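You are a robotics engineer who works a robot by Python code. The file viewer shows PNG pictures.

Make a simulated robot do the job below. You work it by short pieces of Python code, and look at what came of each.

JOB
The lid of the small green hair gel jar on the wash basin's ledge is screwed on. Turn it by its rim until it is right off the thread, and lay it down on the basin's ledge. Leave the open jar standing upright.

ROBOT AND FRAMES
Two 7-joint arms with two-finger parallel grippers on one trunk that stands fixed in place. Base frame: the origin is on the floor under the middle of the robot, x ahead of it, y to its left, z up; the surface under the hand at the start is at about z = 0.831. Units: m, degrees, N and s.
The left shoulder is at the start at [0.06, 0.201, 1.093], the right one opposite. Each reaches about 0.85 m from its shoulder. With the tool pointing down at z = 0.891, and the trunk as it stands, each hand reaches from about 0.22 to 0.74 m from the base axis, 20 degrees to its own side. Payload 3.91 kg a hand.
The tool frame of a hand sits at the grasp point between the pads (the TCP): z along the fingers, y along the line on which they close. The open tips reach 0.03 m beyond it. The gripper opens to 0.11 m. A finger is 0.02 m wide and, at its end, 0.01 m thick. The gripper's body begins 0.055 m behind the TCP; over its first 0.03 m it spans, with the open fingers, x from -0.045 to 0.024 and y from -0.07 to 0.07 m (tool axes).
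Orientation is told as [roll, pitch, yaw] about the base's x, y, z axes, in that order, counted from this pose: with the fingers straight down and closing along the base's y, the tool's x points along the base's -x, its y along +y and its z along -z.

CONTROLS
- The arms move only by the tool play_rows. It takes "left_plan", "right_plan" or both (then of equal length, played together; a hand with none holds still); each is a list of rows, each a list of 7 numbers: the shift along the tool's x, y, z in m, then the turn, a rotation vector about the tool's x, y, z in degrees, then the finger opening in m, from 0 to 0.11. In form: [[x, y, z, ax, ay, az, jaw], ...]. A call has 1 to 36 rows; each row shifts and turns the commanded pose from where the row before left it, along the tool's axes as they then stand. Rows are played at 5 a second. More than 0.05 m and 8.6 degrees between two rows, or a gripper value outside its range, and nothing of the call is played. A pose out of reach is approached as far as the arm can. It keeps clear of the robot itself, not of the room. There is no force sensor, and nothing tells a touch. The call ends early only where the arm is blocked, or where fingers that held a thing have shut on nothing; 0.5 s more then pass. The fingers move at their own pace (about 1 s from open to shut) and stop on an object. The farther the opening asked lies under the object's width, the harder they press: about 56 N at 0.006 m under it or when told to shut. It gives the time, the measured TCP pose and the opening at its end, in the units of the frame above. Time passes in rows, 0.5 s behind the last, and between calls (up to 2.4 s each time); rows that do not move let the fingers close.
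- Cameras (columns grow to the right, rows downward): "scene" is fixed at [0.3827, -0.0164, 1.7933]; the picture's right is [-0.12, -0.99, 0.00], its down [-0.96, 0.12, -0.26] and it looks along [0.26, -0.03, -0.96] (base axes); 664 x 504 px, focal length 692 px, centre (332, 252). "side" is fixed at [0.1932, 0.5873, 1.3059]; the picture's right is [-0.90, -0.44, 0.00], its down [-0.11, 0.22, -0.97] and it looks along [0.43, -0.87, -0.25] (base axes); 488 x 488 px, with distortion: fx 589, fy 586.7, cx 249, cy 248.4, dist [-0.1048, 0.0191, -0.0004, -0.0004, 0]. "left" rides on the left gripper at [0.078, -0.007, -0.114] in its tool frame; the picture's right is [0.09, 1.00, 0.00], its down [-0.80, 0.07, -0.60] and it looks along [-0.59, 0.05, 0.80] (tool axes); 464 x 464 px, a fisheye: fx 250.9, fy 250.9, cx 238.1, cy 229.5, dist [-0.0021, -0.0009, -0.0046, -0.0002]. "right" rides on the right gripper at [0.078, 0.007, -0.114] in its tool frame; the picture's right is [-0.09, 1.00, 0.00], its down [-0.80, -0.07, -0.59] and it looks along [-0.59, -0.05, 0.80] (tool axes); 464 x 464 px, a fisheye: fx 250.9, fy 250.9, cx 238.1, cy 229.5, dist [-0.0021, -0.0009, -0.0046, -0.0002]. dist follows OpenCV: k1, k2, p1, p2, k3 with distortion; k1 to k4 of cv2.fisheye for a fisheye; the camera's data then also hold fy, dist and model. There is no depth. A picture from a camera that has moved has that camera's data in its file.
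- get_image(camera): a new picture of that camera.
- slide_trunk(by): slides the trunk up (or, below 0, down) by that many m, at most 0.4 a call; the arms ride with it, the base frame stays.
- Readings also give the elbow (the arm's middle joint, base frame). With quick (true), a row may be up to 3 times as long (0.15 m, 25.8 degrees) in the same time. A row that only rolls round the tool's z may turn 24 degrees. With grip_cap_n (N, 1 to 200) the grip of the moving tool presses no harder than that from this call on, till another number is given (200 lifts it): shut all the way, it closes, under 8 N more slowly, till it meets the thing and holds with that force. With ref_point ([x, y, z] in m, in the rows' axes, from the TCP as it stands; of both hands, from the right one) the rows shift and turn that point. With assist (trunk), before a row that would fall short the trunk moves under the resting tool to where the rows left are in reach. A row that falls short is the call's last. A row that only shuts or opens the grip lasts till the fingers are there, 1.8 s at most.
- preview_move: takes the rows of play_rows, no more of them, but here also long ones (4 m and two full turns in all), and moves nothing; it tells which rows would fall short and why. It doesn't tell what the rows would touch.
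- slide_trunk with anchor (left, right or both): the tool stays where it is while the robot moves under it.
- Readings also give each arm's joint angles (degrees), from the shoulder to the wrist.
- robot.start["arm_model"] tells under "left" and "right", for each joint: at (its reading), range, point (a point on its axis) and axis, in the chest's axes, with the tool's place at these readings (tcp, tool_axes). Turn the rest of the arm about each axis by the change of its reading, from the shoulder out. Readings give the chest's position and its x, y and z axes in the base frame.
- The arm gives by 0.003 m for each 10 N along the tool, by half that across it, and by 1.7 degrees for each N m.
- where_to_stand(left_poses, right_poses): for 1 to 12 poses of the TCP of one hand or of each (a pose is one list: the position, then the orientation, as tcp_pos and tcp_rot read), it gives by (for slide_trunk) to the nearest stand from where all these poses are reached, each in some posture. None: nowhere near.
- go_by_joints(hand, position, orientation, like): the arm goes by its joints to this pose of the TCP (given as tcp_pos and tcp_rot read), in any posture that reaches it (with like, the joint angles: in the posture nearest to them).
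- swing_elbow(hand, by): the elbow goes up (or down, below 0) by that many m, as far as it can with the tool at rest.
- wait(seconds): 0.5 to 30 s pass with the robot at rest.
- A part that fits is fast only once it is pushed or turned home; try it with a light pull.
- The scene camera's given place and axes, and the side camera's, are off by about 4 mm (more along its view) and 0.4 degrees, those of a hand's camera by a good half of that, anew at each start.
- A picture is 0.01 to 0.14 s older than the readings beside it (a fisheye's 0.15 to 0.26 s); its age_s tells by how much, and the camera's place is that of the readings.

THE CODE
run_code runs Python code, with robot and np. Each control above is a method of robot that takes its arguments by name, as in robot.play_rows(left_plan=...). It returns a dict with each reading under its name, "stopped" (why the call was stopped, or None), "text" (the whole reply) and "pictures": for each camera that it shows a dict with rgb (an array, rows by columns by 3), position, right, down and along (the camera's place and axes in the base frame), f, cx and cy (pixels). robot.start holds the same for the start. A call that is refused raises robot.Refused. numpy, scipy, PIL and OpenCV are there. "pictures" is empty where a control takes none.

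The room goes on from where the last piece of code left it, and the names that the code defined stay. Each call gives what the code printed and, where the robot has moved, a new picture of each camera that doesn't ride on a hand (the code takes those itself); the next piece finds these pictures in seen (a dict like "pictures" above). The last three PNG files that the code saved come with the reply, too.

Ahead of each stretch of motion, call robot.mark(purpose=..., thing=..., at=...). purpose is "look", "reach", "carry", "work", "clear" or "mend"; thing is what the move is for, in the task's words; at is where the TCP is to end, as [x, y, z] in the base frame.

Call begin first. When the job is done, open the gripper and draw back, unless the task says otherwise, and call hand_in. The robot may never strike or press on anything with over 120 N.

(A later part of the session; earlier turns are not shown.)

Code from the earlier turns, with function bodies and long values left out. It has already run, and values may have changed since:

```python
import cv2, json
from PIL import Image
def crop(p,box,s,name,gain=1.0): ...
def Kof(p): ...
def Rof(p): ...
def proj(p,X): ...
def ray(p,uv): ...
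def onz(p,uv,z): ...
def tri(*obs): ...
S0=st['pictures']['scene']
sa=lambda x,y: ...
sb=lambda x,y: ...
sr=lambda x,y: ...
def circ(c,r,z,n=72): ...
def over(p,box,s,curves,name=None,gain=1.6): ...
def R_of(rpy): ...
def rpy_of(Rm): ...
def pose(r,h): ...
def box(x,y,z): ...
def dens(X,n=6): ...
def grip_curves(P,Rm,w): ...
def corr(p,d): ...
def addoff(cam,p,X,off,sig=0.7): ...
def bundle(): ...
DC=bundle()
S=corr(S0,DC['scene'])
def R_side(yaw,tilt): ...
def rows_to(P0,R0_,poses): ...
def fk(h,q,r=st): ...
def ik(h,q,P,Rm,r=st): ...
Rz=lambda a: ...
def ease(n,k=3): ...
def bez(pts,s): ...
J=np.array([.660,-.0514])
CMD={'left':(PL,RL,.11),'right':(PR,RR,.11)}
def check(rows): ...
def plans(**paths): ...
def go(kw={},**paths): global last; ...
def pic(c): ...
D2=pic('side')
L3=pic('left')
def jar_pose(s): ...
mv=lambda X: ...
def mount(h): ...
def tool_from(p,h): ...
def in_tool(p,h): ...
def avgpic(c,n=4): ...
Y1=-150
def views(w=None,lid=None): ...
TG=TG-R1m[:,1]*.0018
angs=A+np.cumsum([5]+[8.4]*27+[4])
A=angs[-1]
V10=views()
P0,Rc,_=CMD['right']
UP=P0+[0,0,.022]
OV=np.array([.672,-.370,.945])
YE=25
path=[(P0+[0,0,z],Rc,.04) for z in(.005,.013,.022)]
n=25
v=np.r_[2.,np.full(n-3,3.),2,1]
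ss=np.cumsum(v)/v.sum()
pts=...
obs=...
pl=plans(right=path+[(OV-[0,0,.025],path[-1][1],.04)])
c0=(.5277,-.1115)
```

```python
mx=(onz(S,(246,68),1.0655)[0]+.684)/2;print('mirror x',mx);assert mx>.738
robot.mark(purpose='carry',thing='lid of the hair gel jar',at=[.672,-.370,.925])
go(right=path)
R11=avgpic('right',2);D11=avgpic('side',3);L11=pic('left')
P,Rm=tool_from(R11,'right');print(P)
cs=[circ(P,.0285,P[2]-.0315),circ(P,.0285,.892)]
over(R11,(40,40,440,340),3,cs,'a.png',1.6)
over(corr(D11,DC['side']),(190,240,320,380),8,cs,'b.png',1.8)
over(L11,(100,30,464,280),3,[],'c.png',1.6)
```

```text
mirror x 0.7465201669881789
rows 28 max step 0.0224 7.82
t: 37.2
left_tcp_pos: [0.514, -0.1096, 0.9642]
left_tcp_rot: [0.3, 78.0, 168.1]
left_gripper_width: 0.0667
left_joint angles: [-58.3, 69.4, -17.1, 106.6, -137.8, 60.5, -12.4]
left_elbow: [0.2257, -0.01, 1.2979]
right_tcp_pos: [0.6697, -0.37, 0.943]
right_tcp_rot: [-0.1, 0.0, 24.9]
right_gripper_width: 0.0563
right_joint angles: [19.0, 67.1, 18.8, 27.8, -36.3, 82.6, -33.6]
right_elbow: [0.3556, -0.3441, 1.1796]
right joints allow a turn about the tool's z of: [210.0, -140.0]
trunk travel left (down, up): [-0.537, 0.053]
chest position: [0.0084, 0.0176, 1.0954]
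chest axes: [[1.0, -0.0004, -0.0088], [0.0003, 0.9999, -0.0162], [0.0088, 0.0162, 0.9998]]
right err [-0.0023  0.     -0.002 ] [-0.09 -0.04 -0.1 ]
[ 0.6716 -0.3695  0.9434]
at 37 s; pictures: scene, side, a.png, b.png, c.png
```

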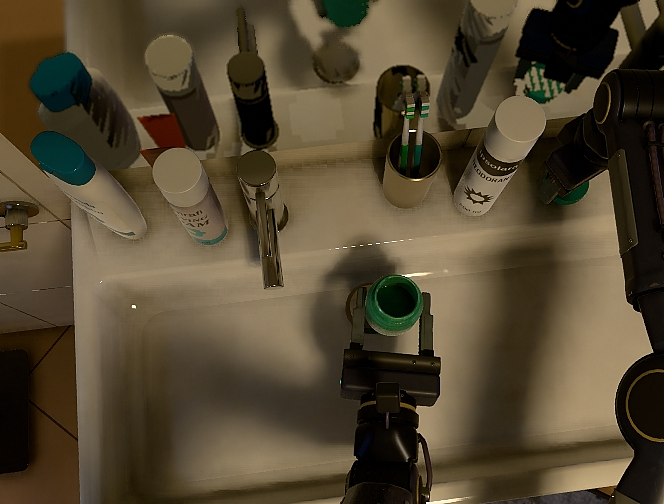

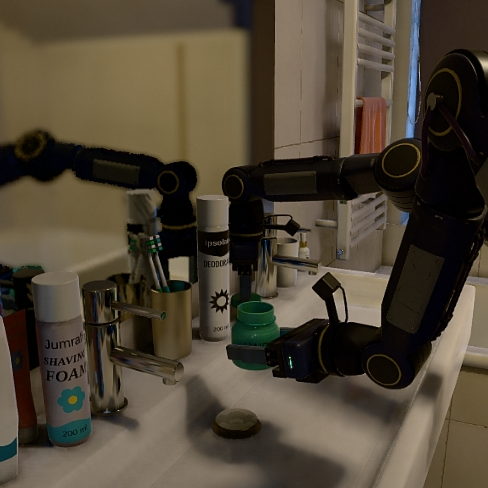

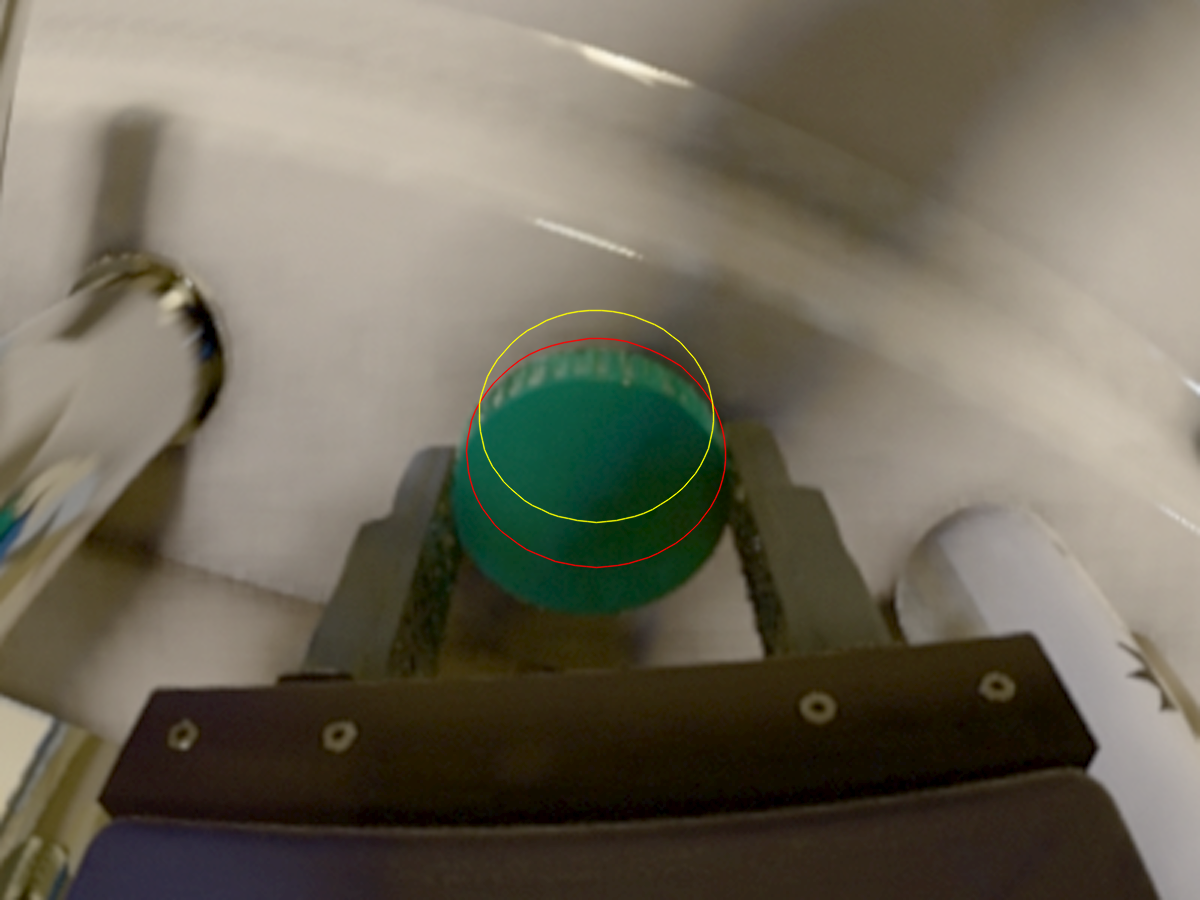

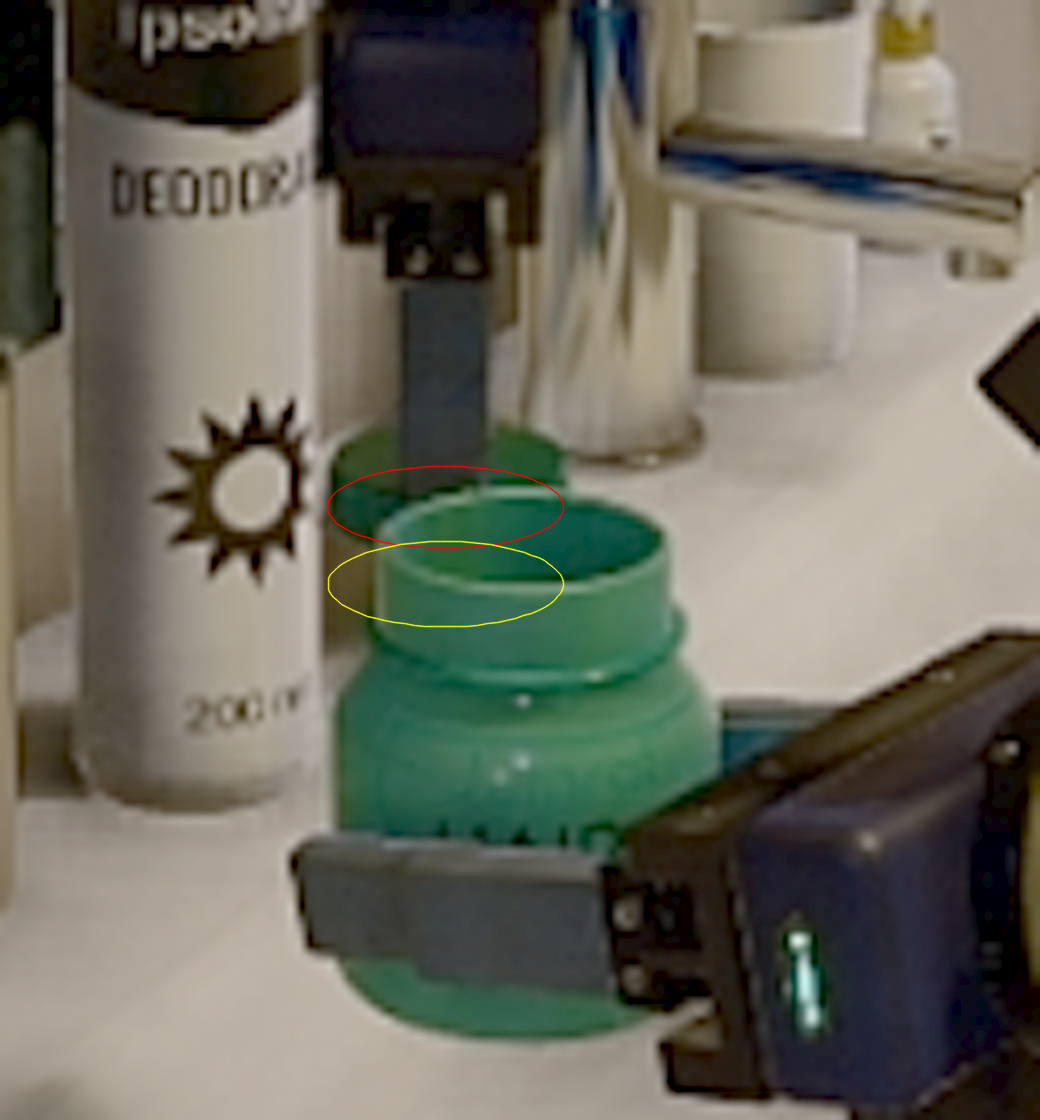

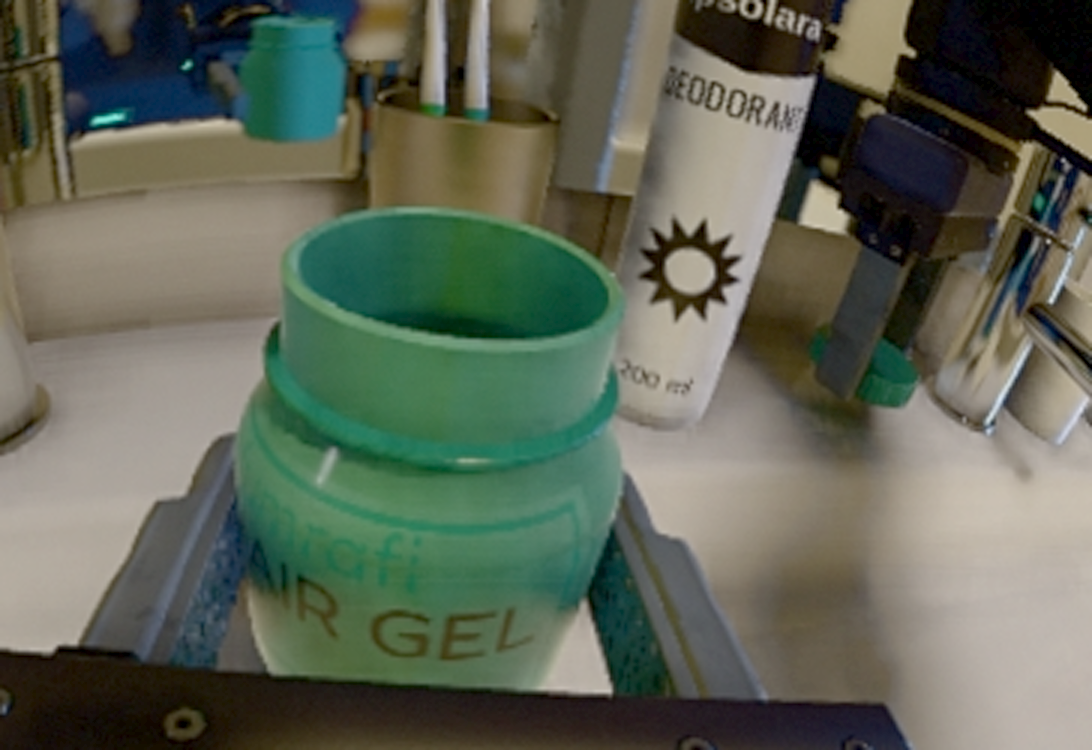

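```python
Re=CMD['right'][1];DN=OV-[0,0,.022]
robot.mark(purpose='carry',thing='lid of the hair gel jar',at=list(map(float,DN)))
go(right=[(OV-[0,0,z],Re,.04) for z in(.005,.011,.016,.0195,.022)])
R12=avgpic('right',2);D12=avgpic('side',3);L12=avgpic('left',2)
def shift(a,b,bx,m=20):
    x0,y0,x1,y1=bx;g=lambda p:cv2.resize(np.sqrt(p['rgb'].astype(np.float32).mean(2)),None,fx=8,fy=8,interpolation=cv2.INTER_CUBIC)
    r=cv2.matchTemplate(g(b)[8*(y0-m):8*(y1+m),8*(x0-m):8*(x1+m)],g(a)[8*y0:8*y1,8*x0:8*x1],cv2.TM_CCOEFF_NORMED)
    _,v,_,l=cv2.minMaxLoc(r);return np.array(l)/8-m,v
X=P+Rm@[0,.05,-.06]
print(shift(D11,D12,(234,244,255,280)),proj(D12,X-[0,0,.022])-proj(D12,X))
P2,_=tool_from(R12,'right');print(P2)
over(R12,(40,40,440,340),3,[],'a.png',1.6)
a=over(L11,(340,100,440,200),6,[],None,2);b=over(L12,(340,100,440,200),6,[],None,2);Image.fromarray(np.hstack([a,b])).save('c.png')
over(corr(D12,DC['side']),(190,240,320,380),8,cs[1:],'b.png',1.8)
```

```text
rows 5 max step 0.006 0.0
t: 38.4
left_tcp_pos: [0.5139, -0.1096, 0.9643]
left_tcp_rot: [0.3, 78.0, 168.1]
left_gripper_width: 0.0667
left_joint angles: [-58.2, 69.4, -17.1, 106.6, -137.8, 60.5, -12.4]
left_elbow: [0.2257, -0.01, 1.2979]
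right_tcp_pos: [0.6707, -0.3717, 0.9235]
right_tcp_rot: [-0.1, -0.1, 24.9]
right_gripper_width: 0.0563
right_joint angles: [19.8, 68.5, 18.5, 28.3, -36.2, 80.6, -33.6]
right_elbow: [0.3556, -0.3429, 1.1738]
right joints allow a turn about the tool's z of: [210.0, -140.0]
trunk travel left (down, up): [-0.537, 0.053]
chest position: [0.0083, 0.0177, 1.0956]
chest axes: [[1.0, -0.0005, -0.0086], [0.0003, 0.9999, -0.0162], [0.0086, 0.0162, 0.9998]]
right err [-0.0013 -0.0017  0.0005] [-0.05 -0.13 -0.1 ]
(array([ 0.5, 10. ]), 0.895206093788147) [[ 0.0166 11.5819]]
[ 0.6704 -0.3712  0.9238]
at 38 s; pictures: scene, side, a.png, c.png, b.png
```

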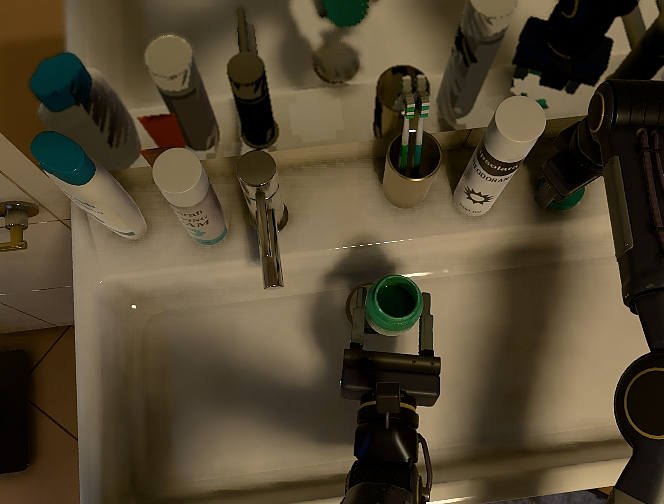

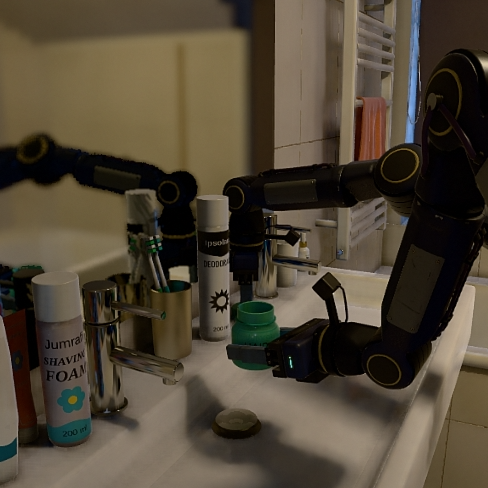

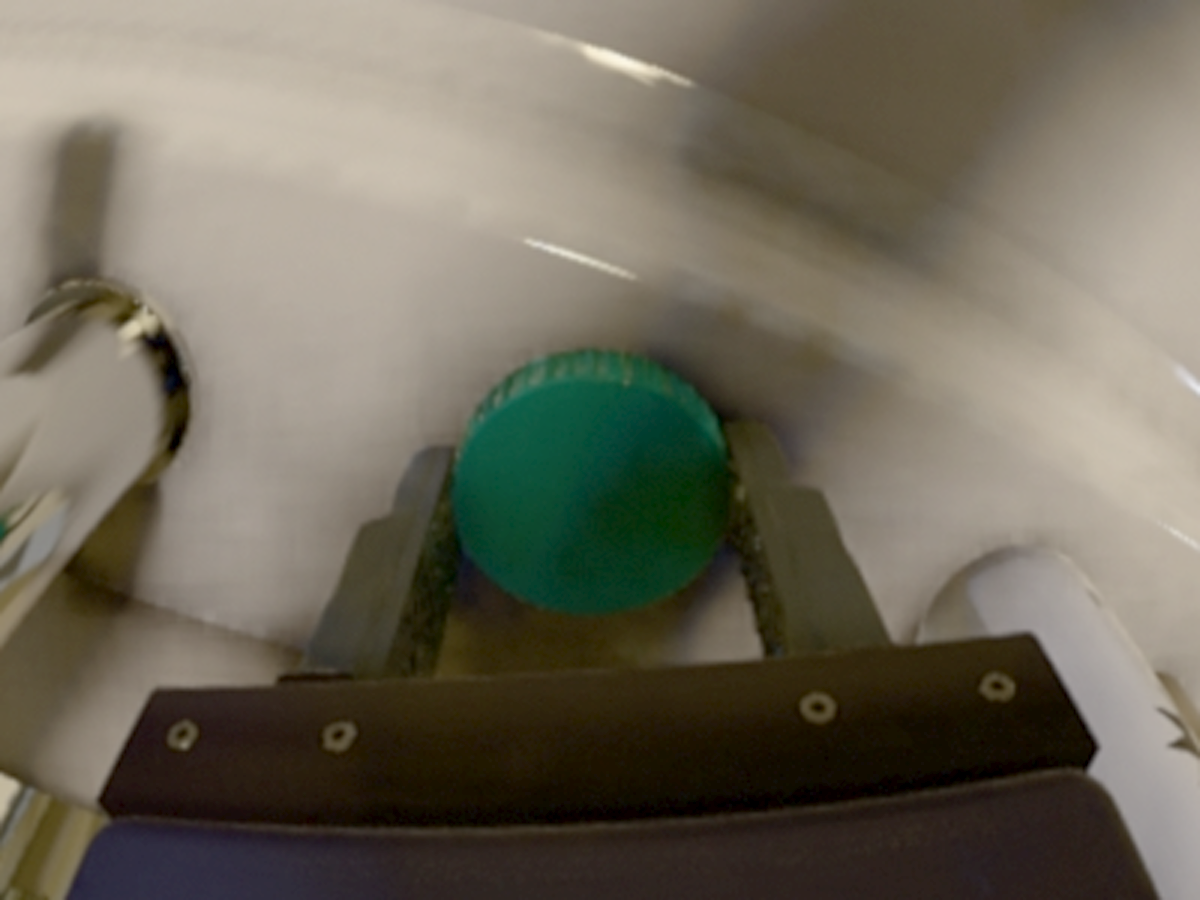

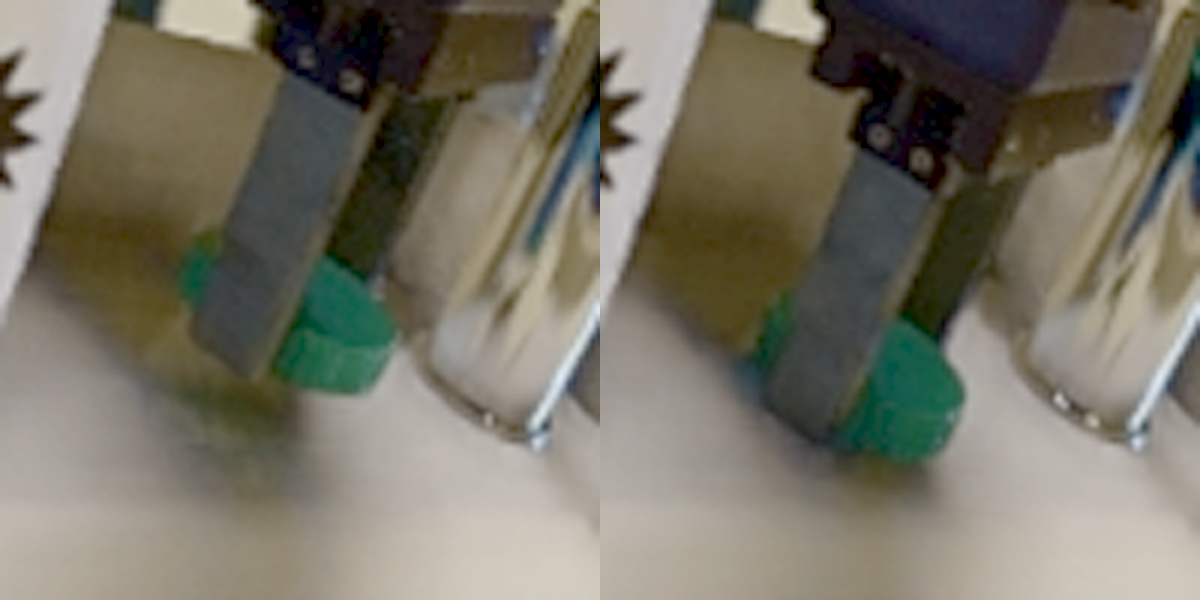

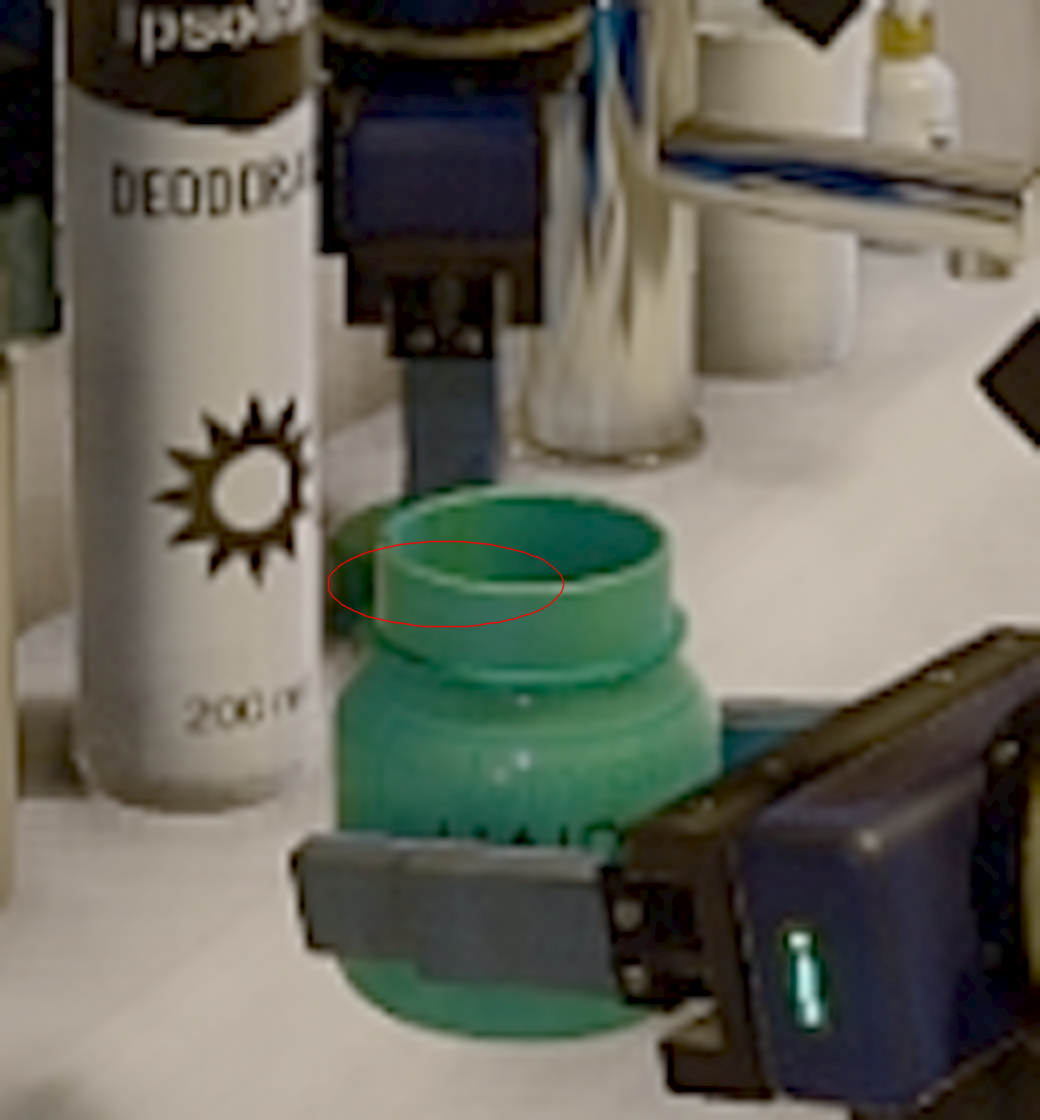

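```python
B0=DN+[0,0,.003];BK=np.array([.53,-.36,1.06])
robot.mark(purpose='clear',thing='lid of the hair gel jar',at=list(map(float,BK)))
go(right=[(B0,Re,.04),(B0,Re,.076)]+[(bez([B0,B0+[0,0,.07],B0+[-.03,0,.11],BK],s),Re,.076) for s in ease(11)])
S13=avgpic('scene',2);L13=pic('left')
over(corr(S13,DC['scene']),(220,90,664,350),3,[circ(J,.0345,.895)],'a.png')
over(corr(L13,DC['left']),(60,40,420,320),3,[],'b.png')
```

```text
rows 13 max step 0.0305 0.0
t: 42.4
left_tcp_pos: [0.514, -0.1097, 0.9642]
left_tcp_rot: [0.3, 78.0, 168.1]
left_gripper_width: 0.0667
left_joint angles: [-58.2, 69.5, -17.1, 106.5, -137.8, 60.5, -12.3]
left_elbow: [0.2279, -0.0091, 1.2981]
right_tcp_pos: [0.5288, -0.3596, 1.0599]
right_tcp_rot: [-0.1, 0.0, 24.8]
right_gripper_width: 0.0765
right_joint angles: [27.7, 31.5, 22.4, 73.9, -31.6, 75.2, -25.7]
right_elbow: [0.2146, -0.3764, 1.3325]
right joints allow a turn about the tool's z of: [210.0, -160.0]
trunk travel left (down, up): [-0.537, 0.053]
chest position: [0.0093, 0.0171, 1.0976]
chest axes: [[1.0, -0.0005, -0.0083], [0.0003, 0.9999, -0.0161], [0.0083, 0.0161, 0.9998]]
right err [-0.0012  0.0004 -0.0001] [-0.09 -0.04 -0.2 ]
at 42 s; pictures: scene, side, a.png, b.png
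```

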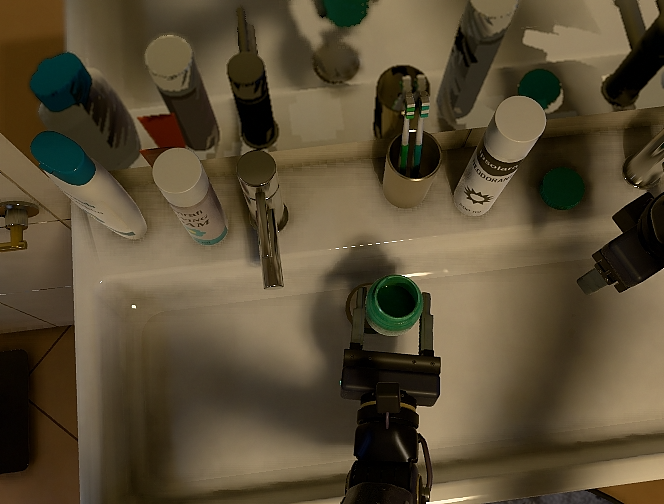

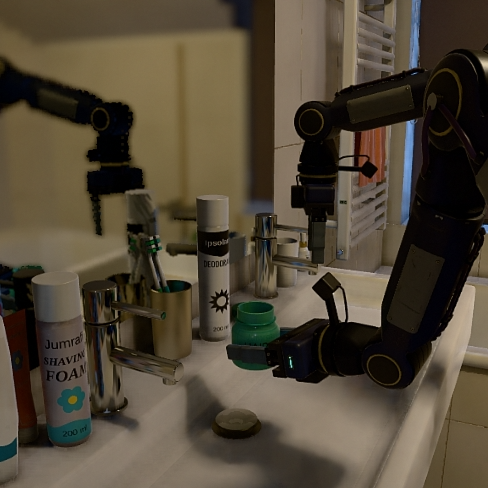

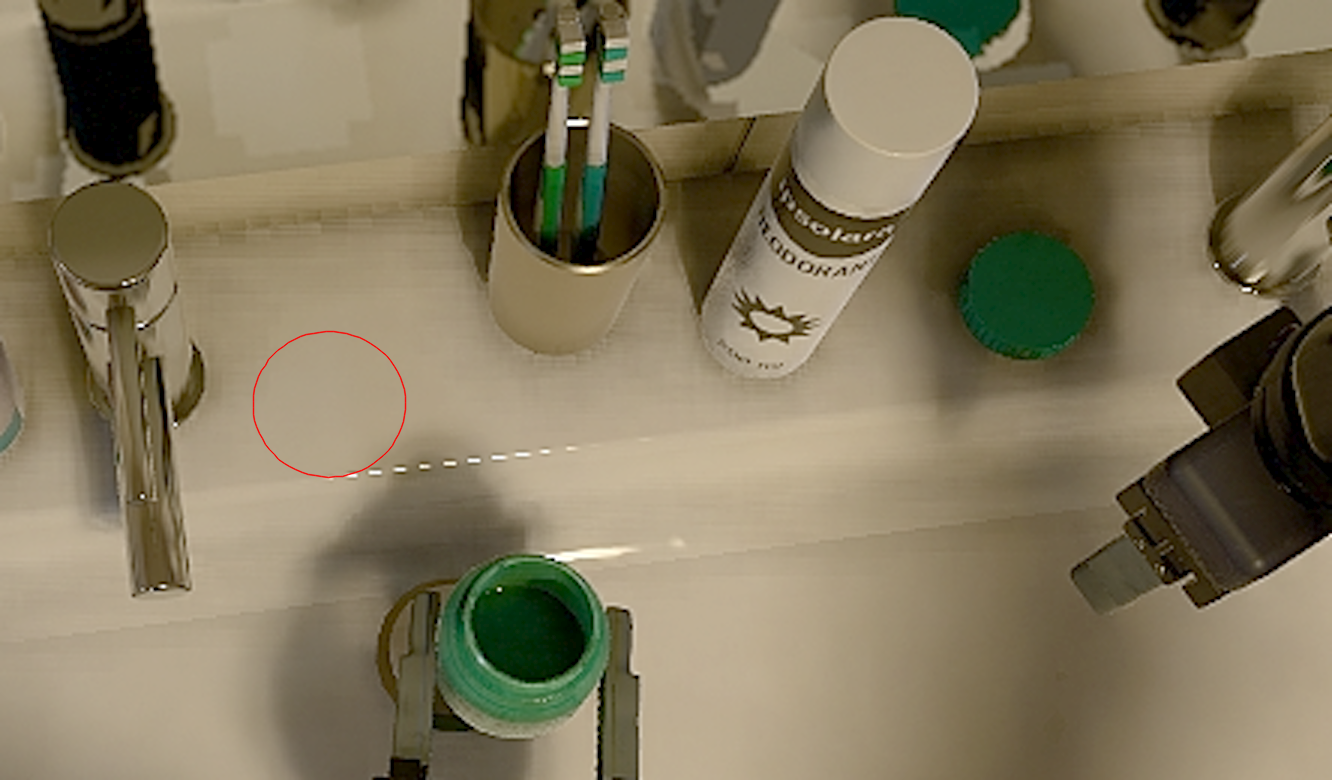

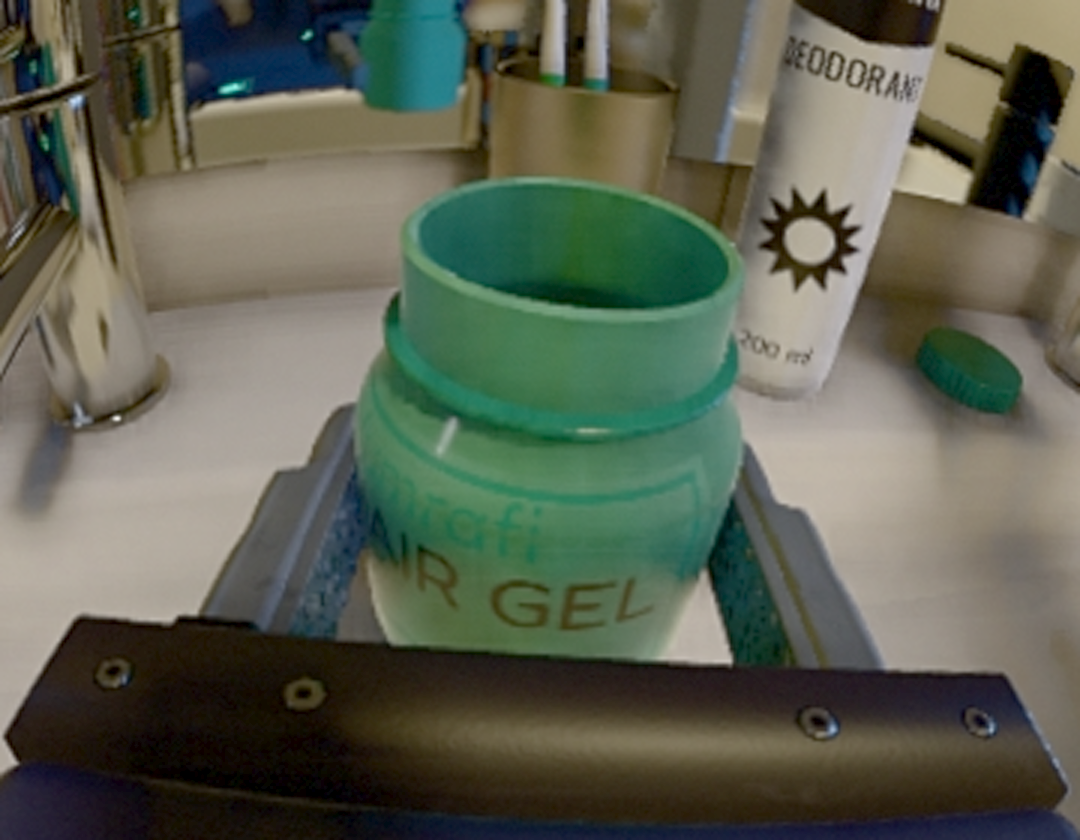

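```python
off=np.array([.004,-.004,-.0007])
v=np.r_[1,2,[3]*9,2.5,2,1.5,1,.5];ss=np.cumsum(v)/v.sum()
path=[]
for s in ss:
    P,Rm,w=jar_pose(1-s);path.append((P+off*min(1,s*1.3),Rm,w))
robot.mark(purpose='carry',thing='open hair gel jar',at=list(map(float,path[-1][0])))
go(left=path)
L14=pic('left');D14=avgpic('side',2);S14=pic('scene')
a=over(L3,(60,40,420,320),2,[]);b=over(L14,(60,40,420,320),2,[]);Image.fromarray(np.hstack([a,b])).save('a.png')
a=over(D2,(115,310,235,410),6,[],None,2);b=over(D14,(115,310,235,410),6,[],None,2);Image.fromarray(np.hstack([a,b])).save('b.png')
over(S14,(220,130,440,340),4,[],'c.png')
```

```text
rows 16 max step 0.0174 2.79
t: 45.8
left_tcp_pos: [0.6507, -0.0576, 0.9237]
left_tcp_rot: [1.4, 78.2, -169.4]
left_gripper_width: 0.0667
left_joint angles: [-46.4, 82.1, -21.3, 77.7, -117.4, 54.2, -28.0]
left_elbow: [0.2906, -0.0083, 1.2208]
right_tcp_pos: [0.5288, -0.3596, 1.0599]
right_tcp_rot: [-0.1, 0.0, 24.8]
right_gripper_width: 0.0765
right_joint angles: [27.7, 31.4, 22.4, 74.0, -31.6, 75.2, -25.7]
right_elbow: [0.2146, -0.3764, 1.3325]
left joints allow a turn about the tool's z of: [160.0, -230.0]
trunk travel left (down, up): [-0.537, 0.053]
chest position: [0.0097, 0.0171, 1.0976]
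chest axes: [[1.0, -0.0004, -0.0086], [0.0003, 0.9999, -0.0161], [0.0086, 0.0161, 0.9998]]
left err [-0.0016 -0.0042 -0.0008] [-0.25 -0.25  0.23]
at 46 s; pictures: scene, side, a.png, b.png, c.png
```

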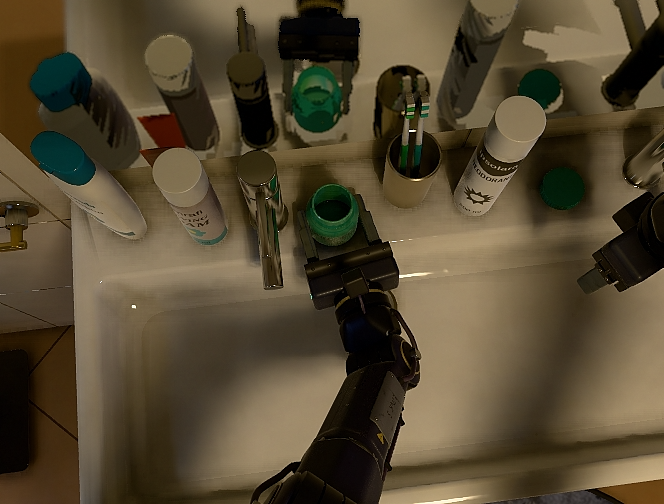

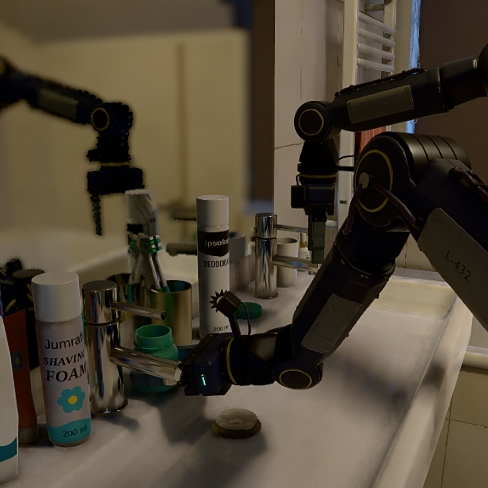

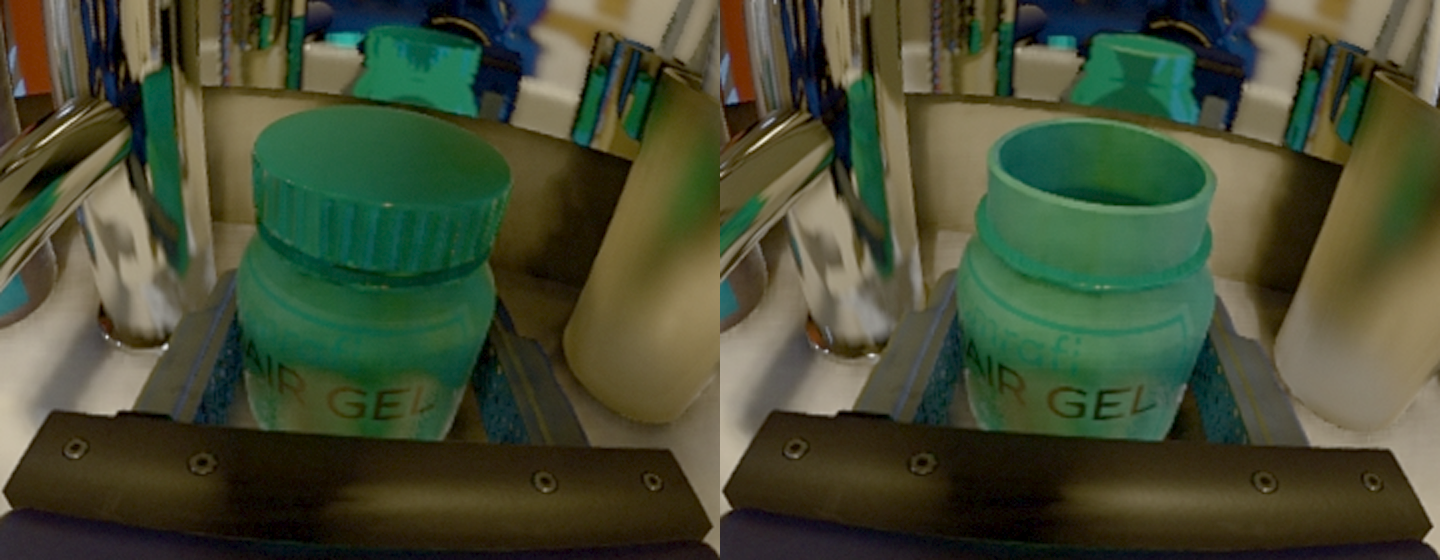

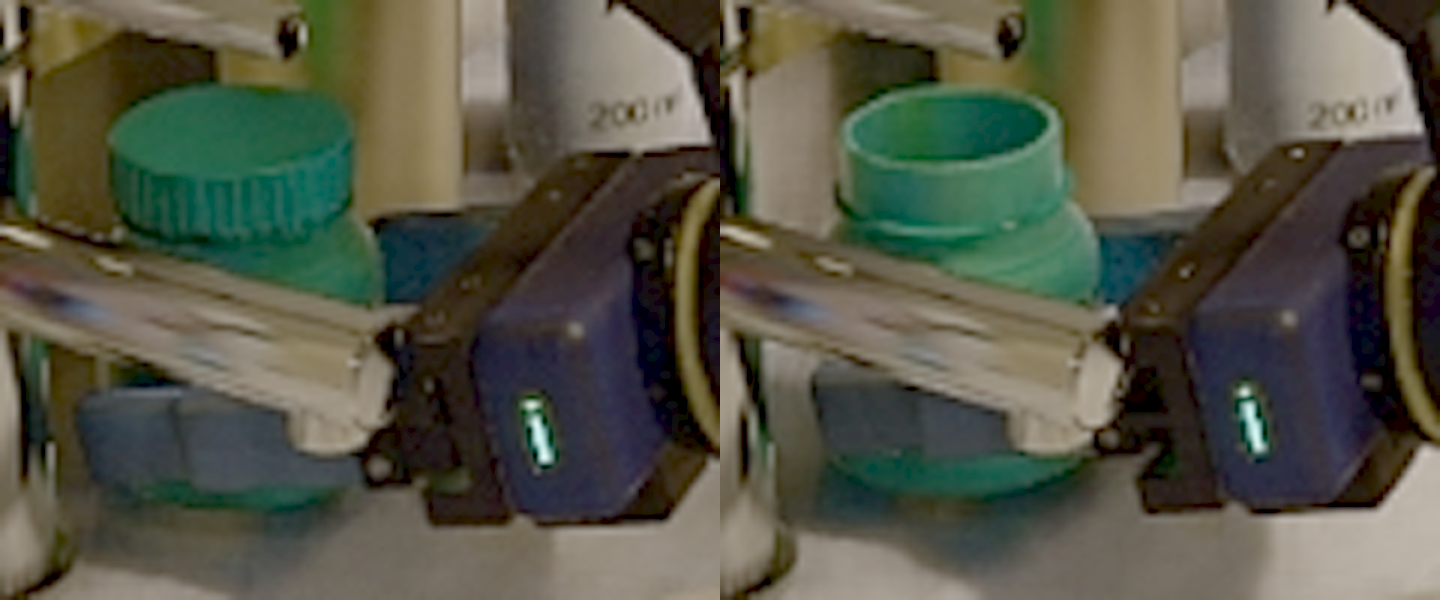

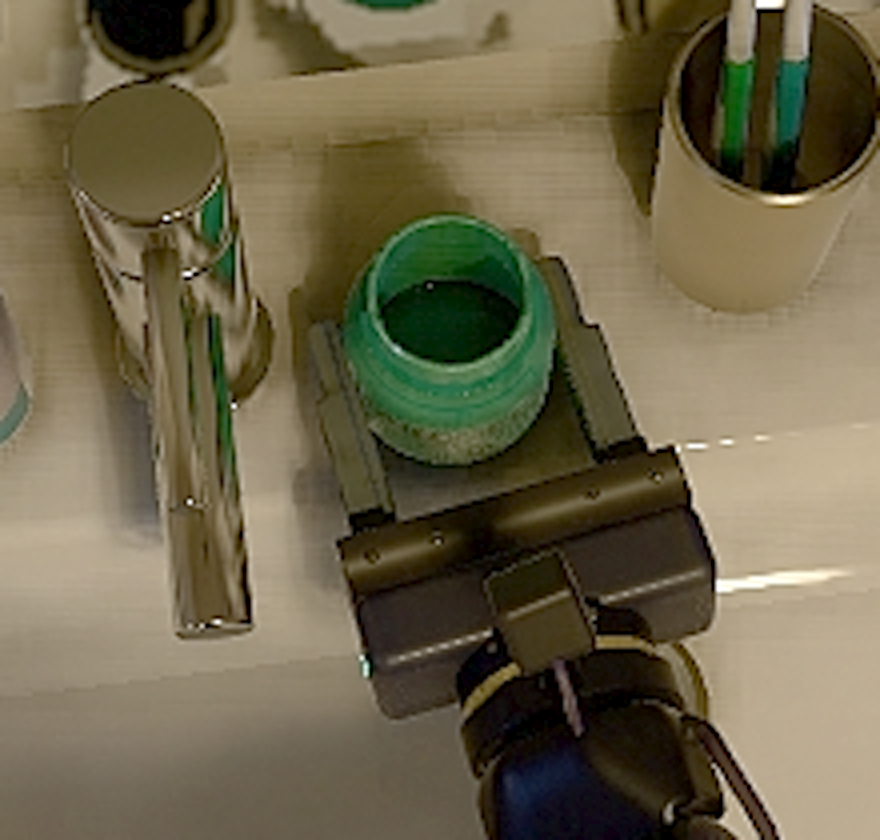

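```python
P0,Rc,_=CMD['left'];BK=P0-Rc[:,2]*.135+[0,0,.04]
robot.mark(purpose='clear',thing='open hair gel jar',at=list(map(float,BK)))
go(left=[(P0,Rc,.086)]+[(bez([P0,P0-Rc[:,2]*.06,P0-Rc[:,2]*.11,BK],s),Rc,.086) for s in ease(11)])
S15=avgpic('scene',2);L15=pic('left');D15=avgpic('side',2)
a=over(S0,(0,60,664,310),2,[]);b=over(S15,(0,60,664,310),2,[]);Image.fromarray(np.vstack([a,b])).save('a.png')
over(L15,(20,40,464,320),3,[],'b.png')
over(D15,(0,180,330,460),3,[],'c.png')
```

```text
rows 12 max step 0.0188 0.0
t: 49.0
left_tcp_pos: [0.5197, -0.0772, 0.9906]
left_tcp_rot: [1.5, 78.1, -169.4]
left_gripper_width: 0.0858
left_joint angles: [-61.5, 68.6, -16.3, 100.1, -108.5, 64.2, -26.8]
left_elbow: [0.2103, -0.0144, 1.3045]
right_tcp_pos: [0.5287, -0.3596, 1.0599]
right_tcp_rot: [-0.1, 0.0, 24.8]
right_gripper_width: 0.0765
right_joint angles: [27.7, 31.6, 22.4, 73.8, -31.6, 75.3, -25.7]
right_elbow: [0.2143, -0.3776, 1.3375]
left joints allow a turn about the tool's z of: [150.0, -240.0]
trunk travel left (down, up): [-0.537, 0.053]
chest position: [0.0091, 0.0171, 1.0976]
chest axes: [[1.0, -0.0005, -0.0081], [0.0003, 0.9999, -0.0161], [0.0081, 0.0161, 0.9998]]
left err [-0.0022 -0.0031 -0.002 ] [-0.29 -0.15  0.13]
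at 49 s; pictures: scene, side, a.png, b.png, c.png
```

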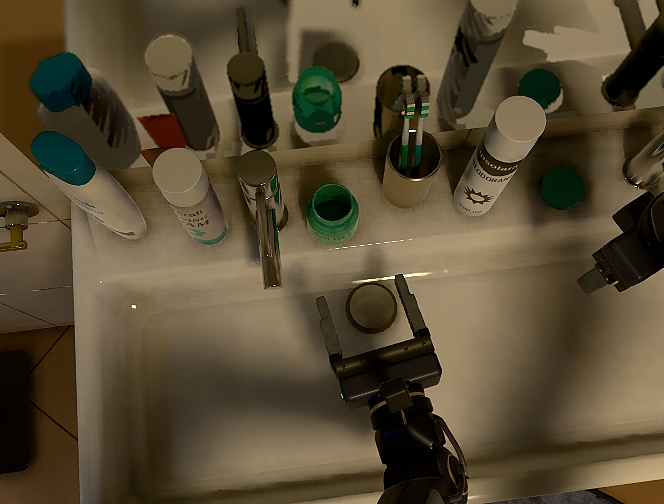

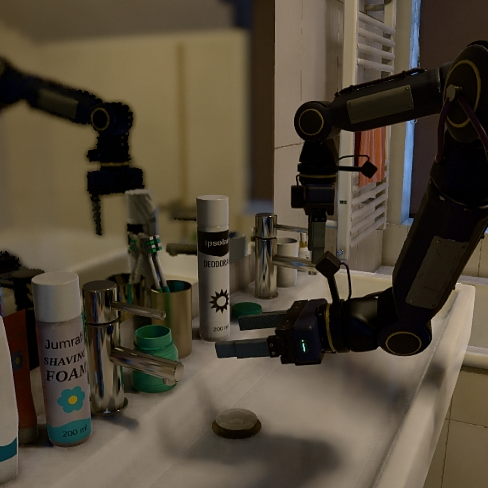

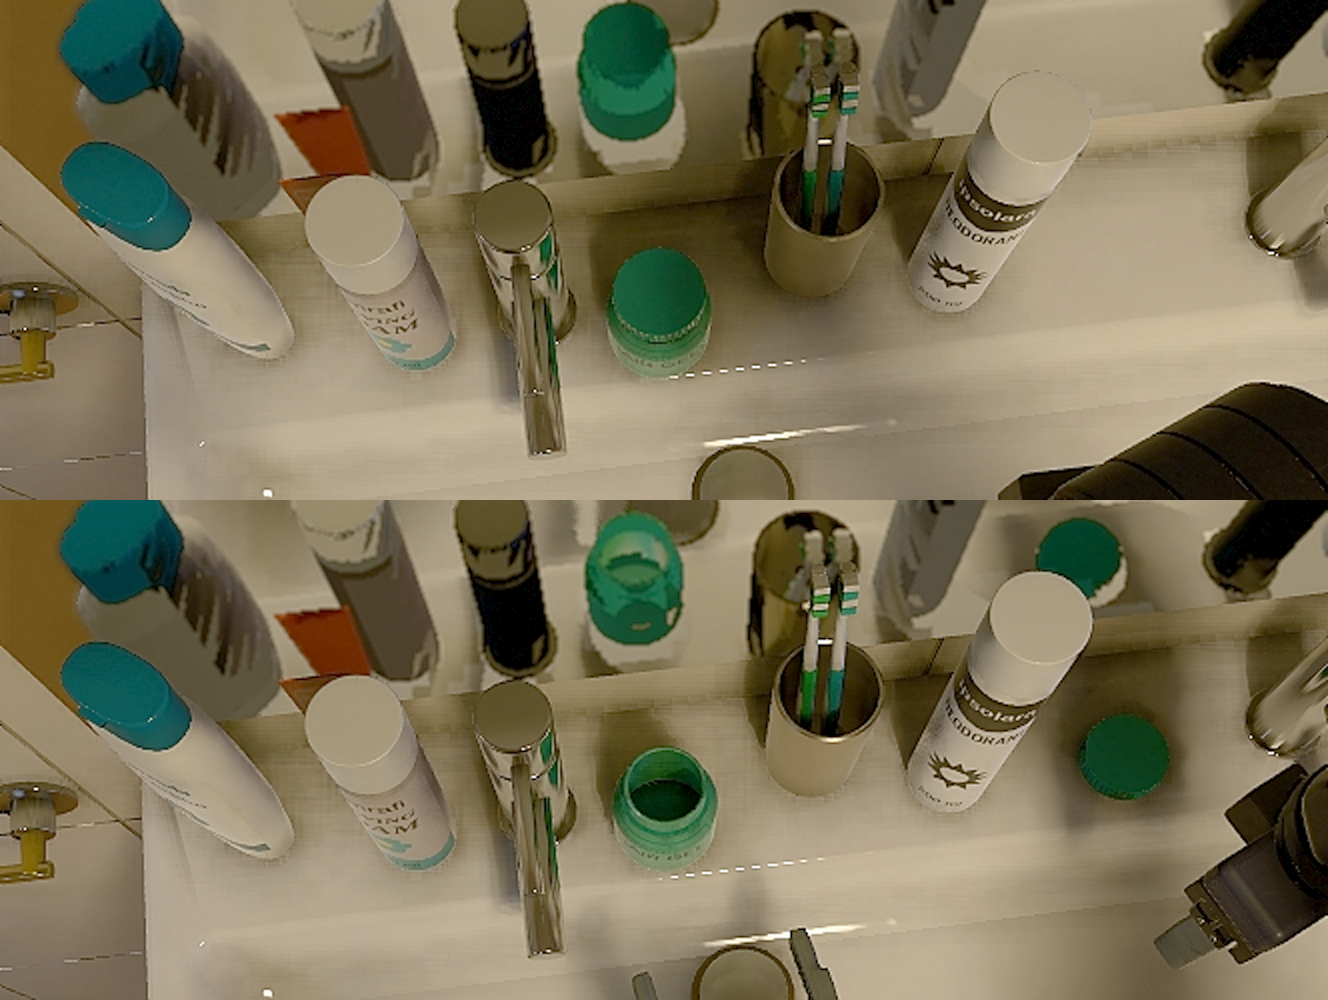

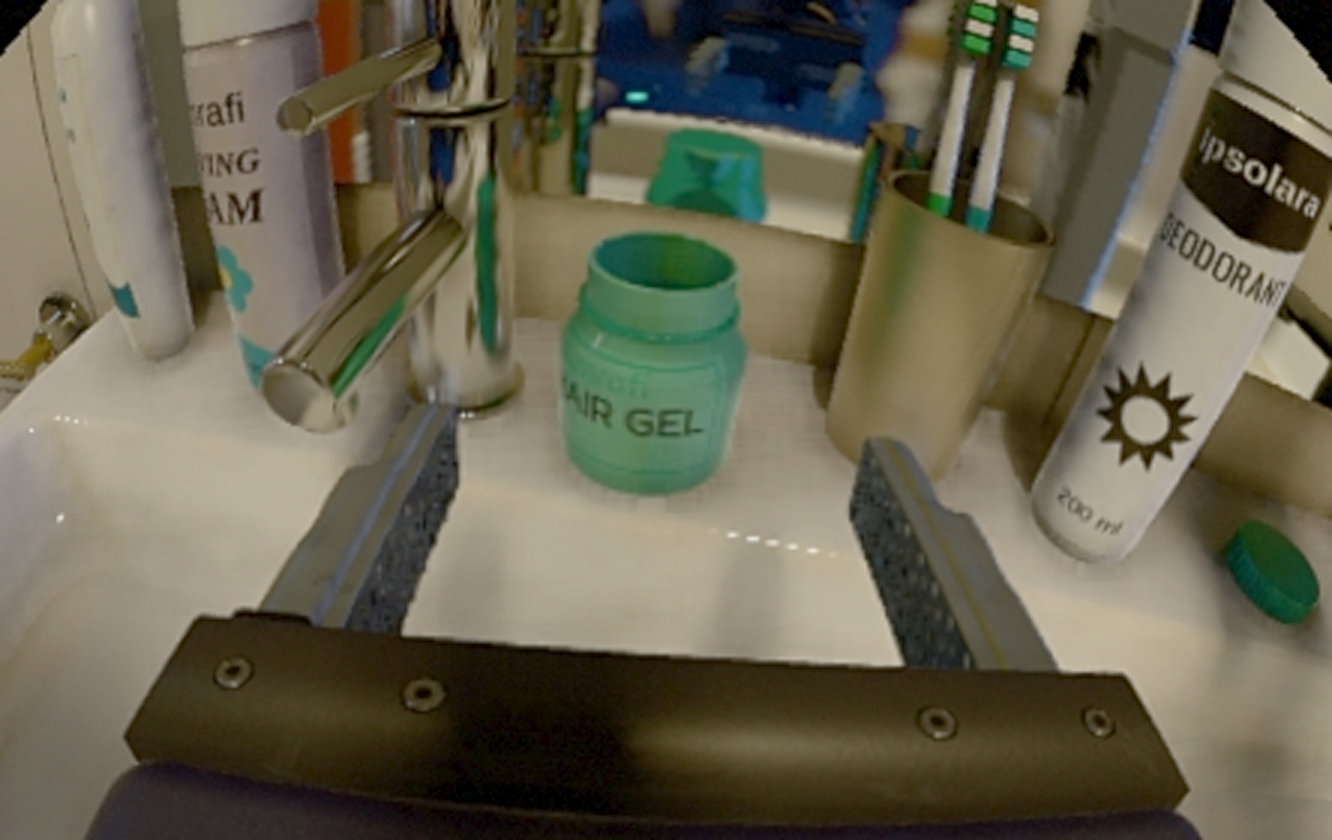

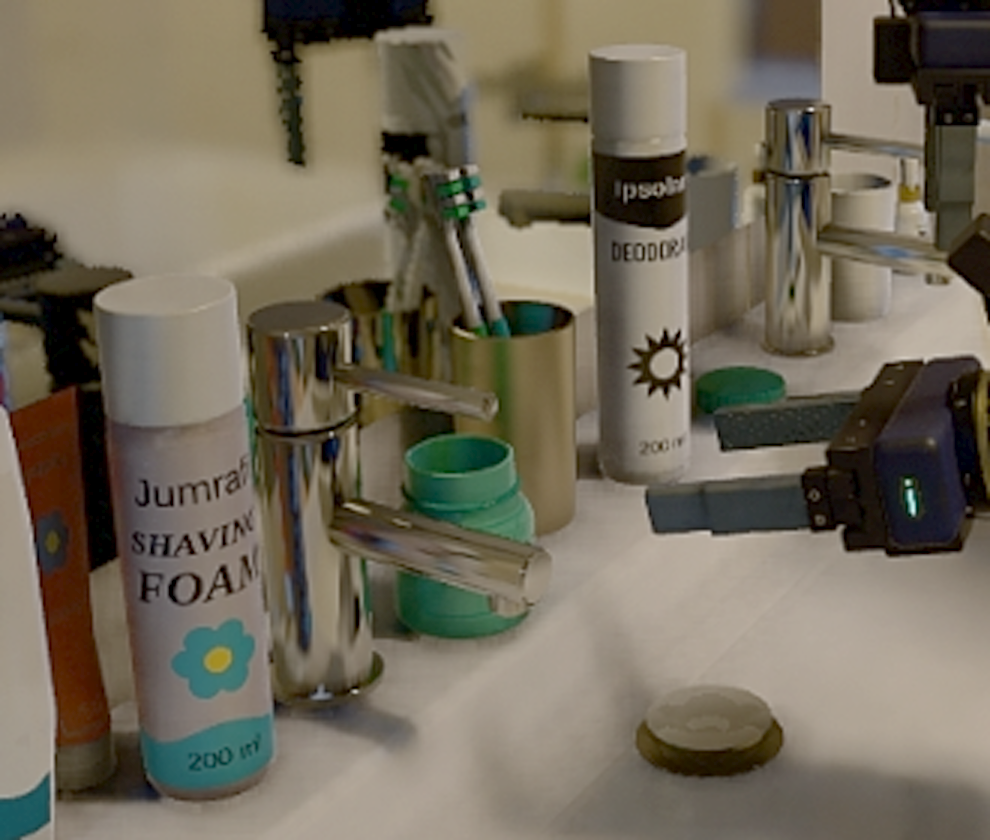

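Request:
hand_in()

```text
Handed in.
```

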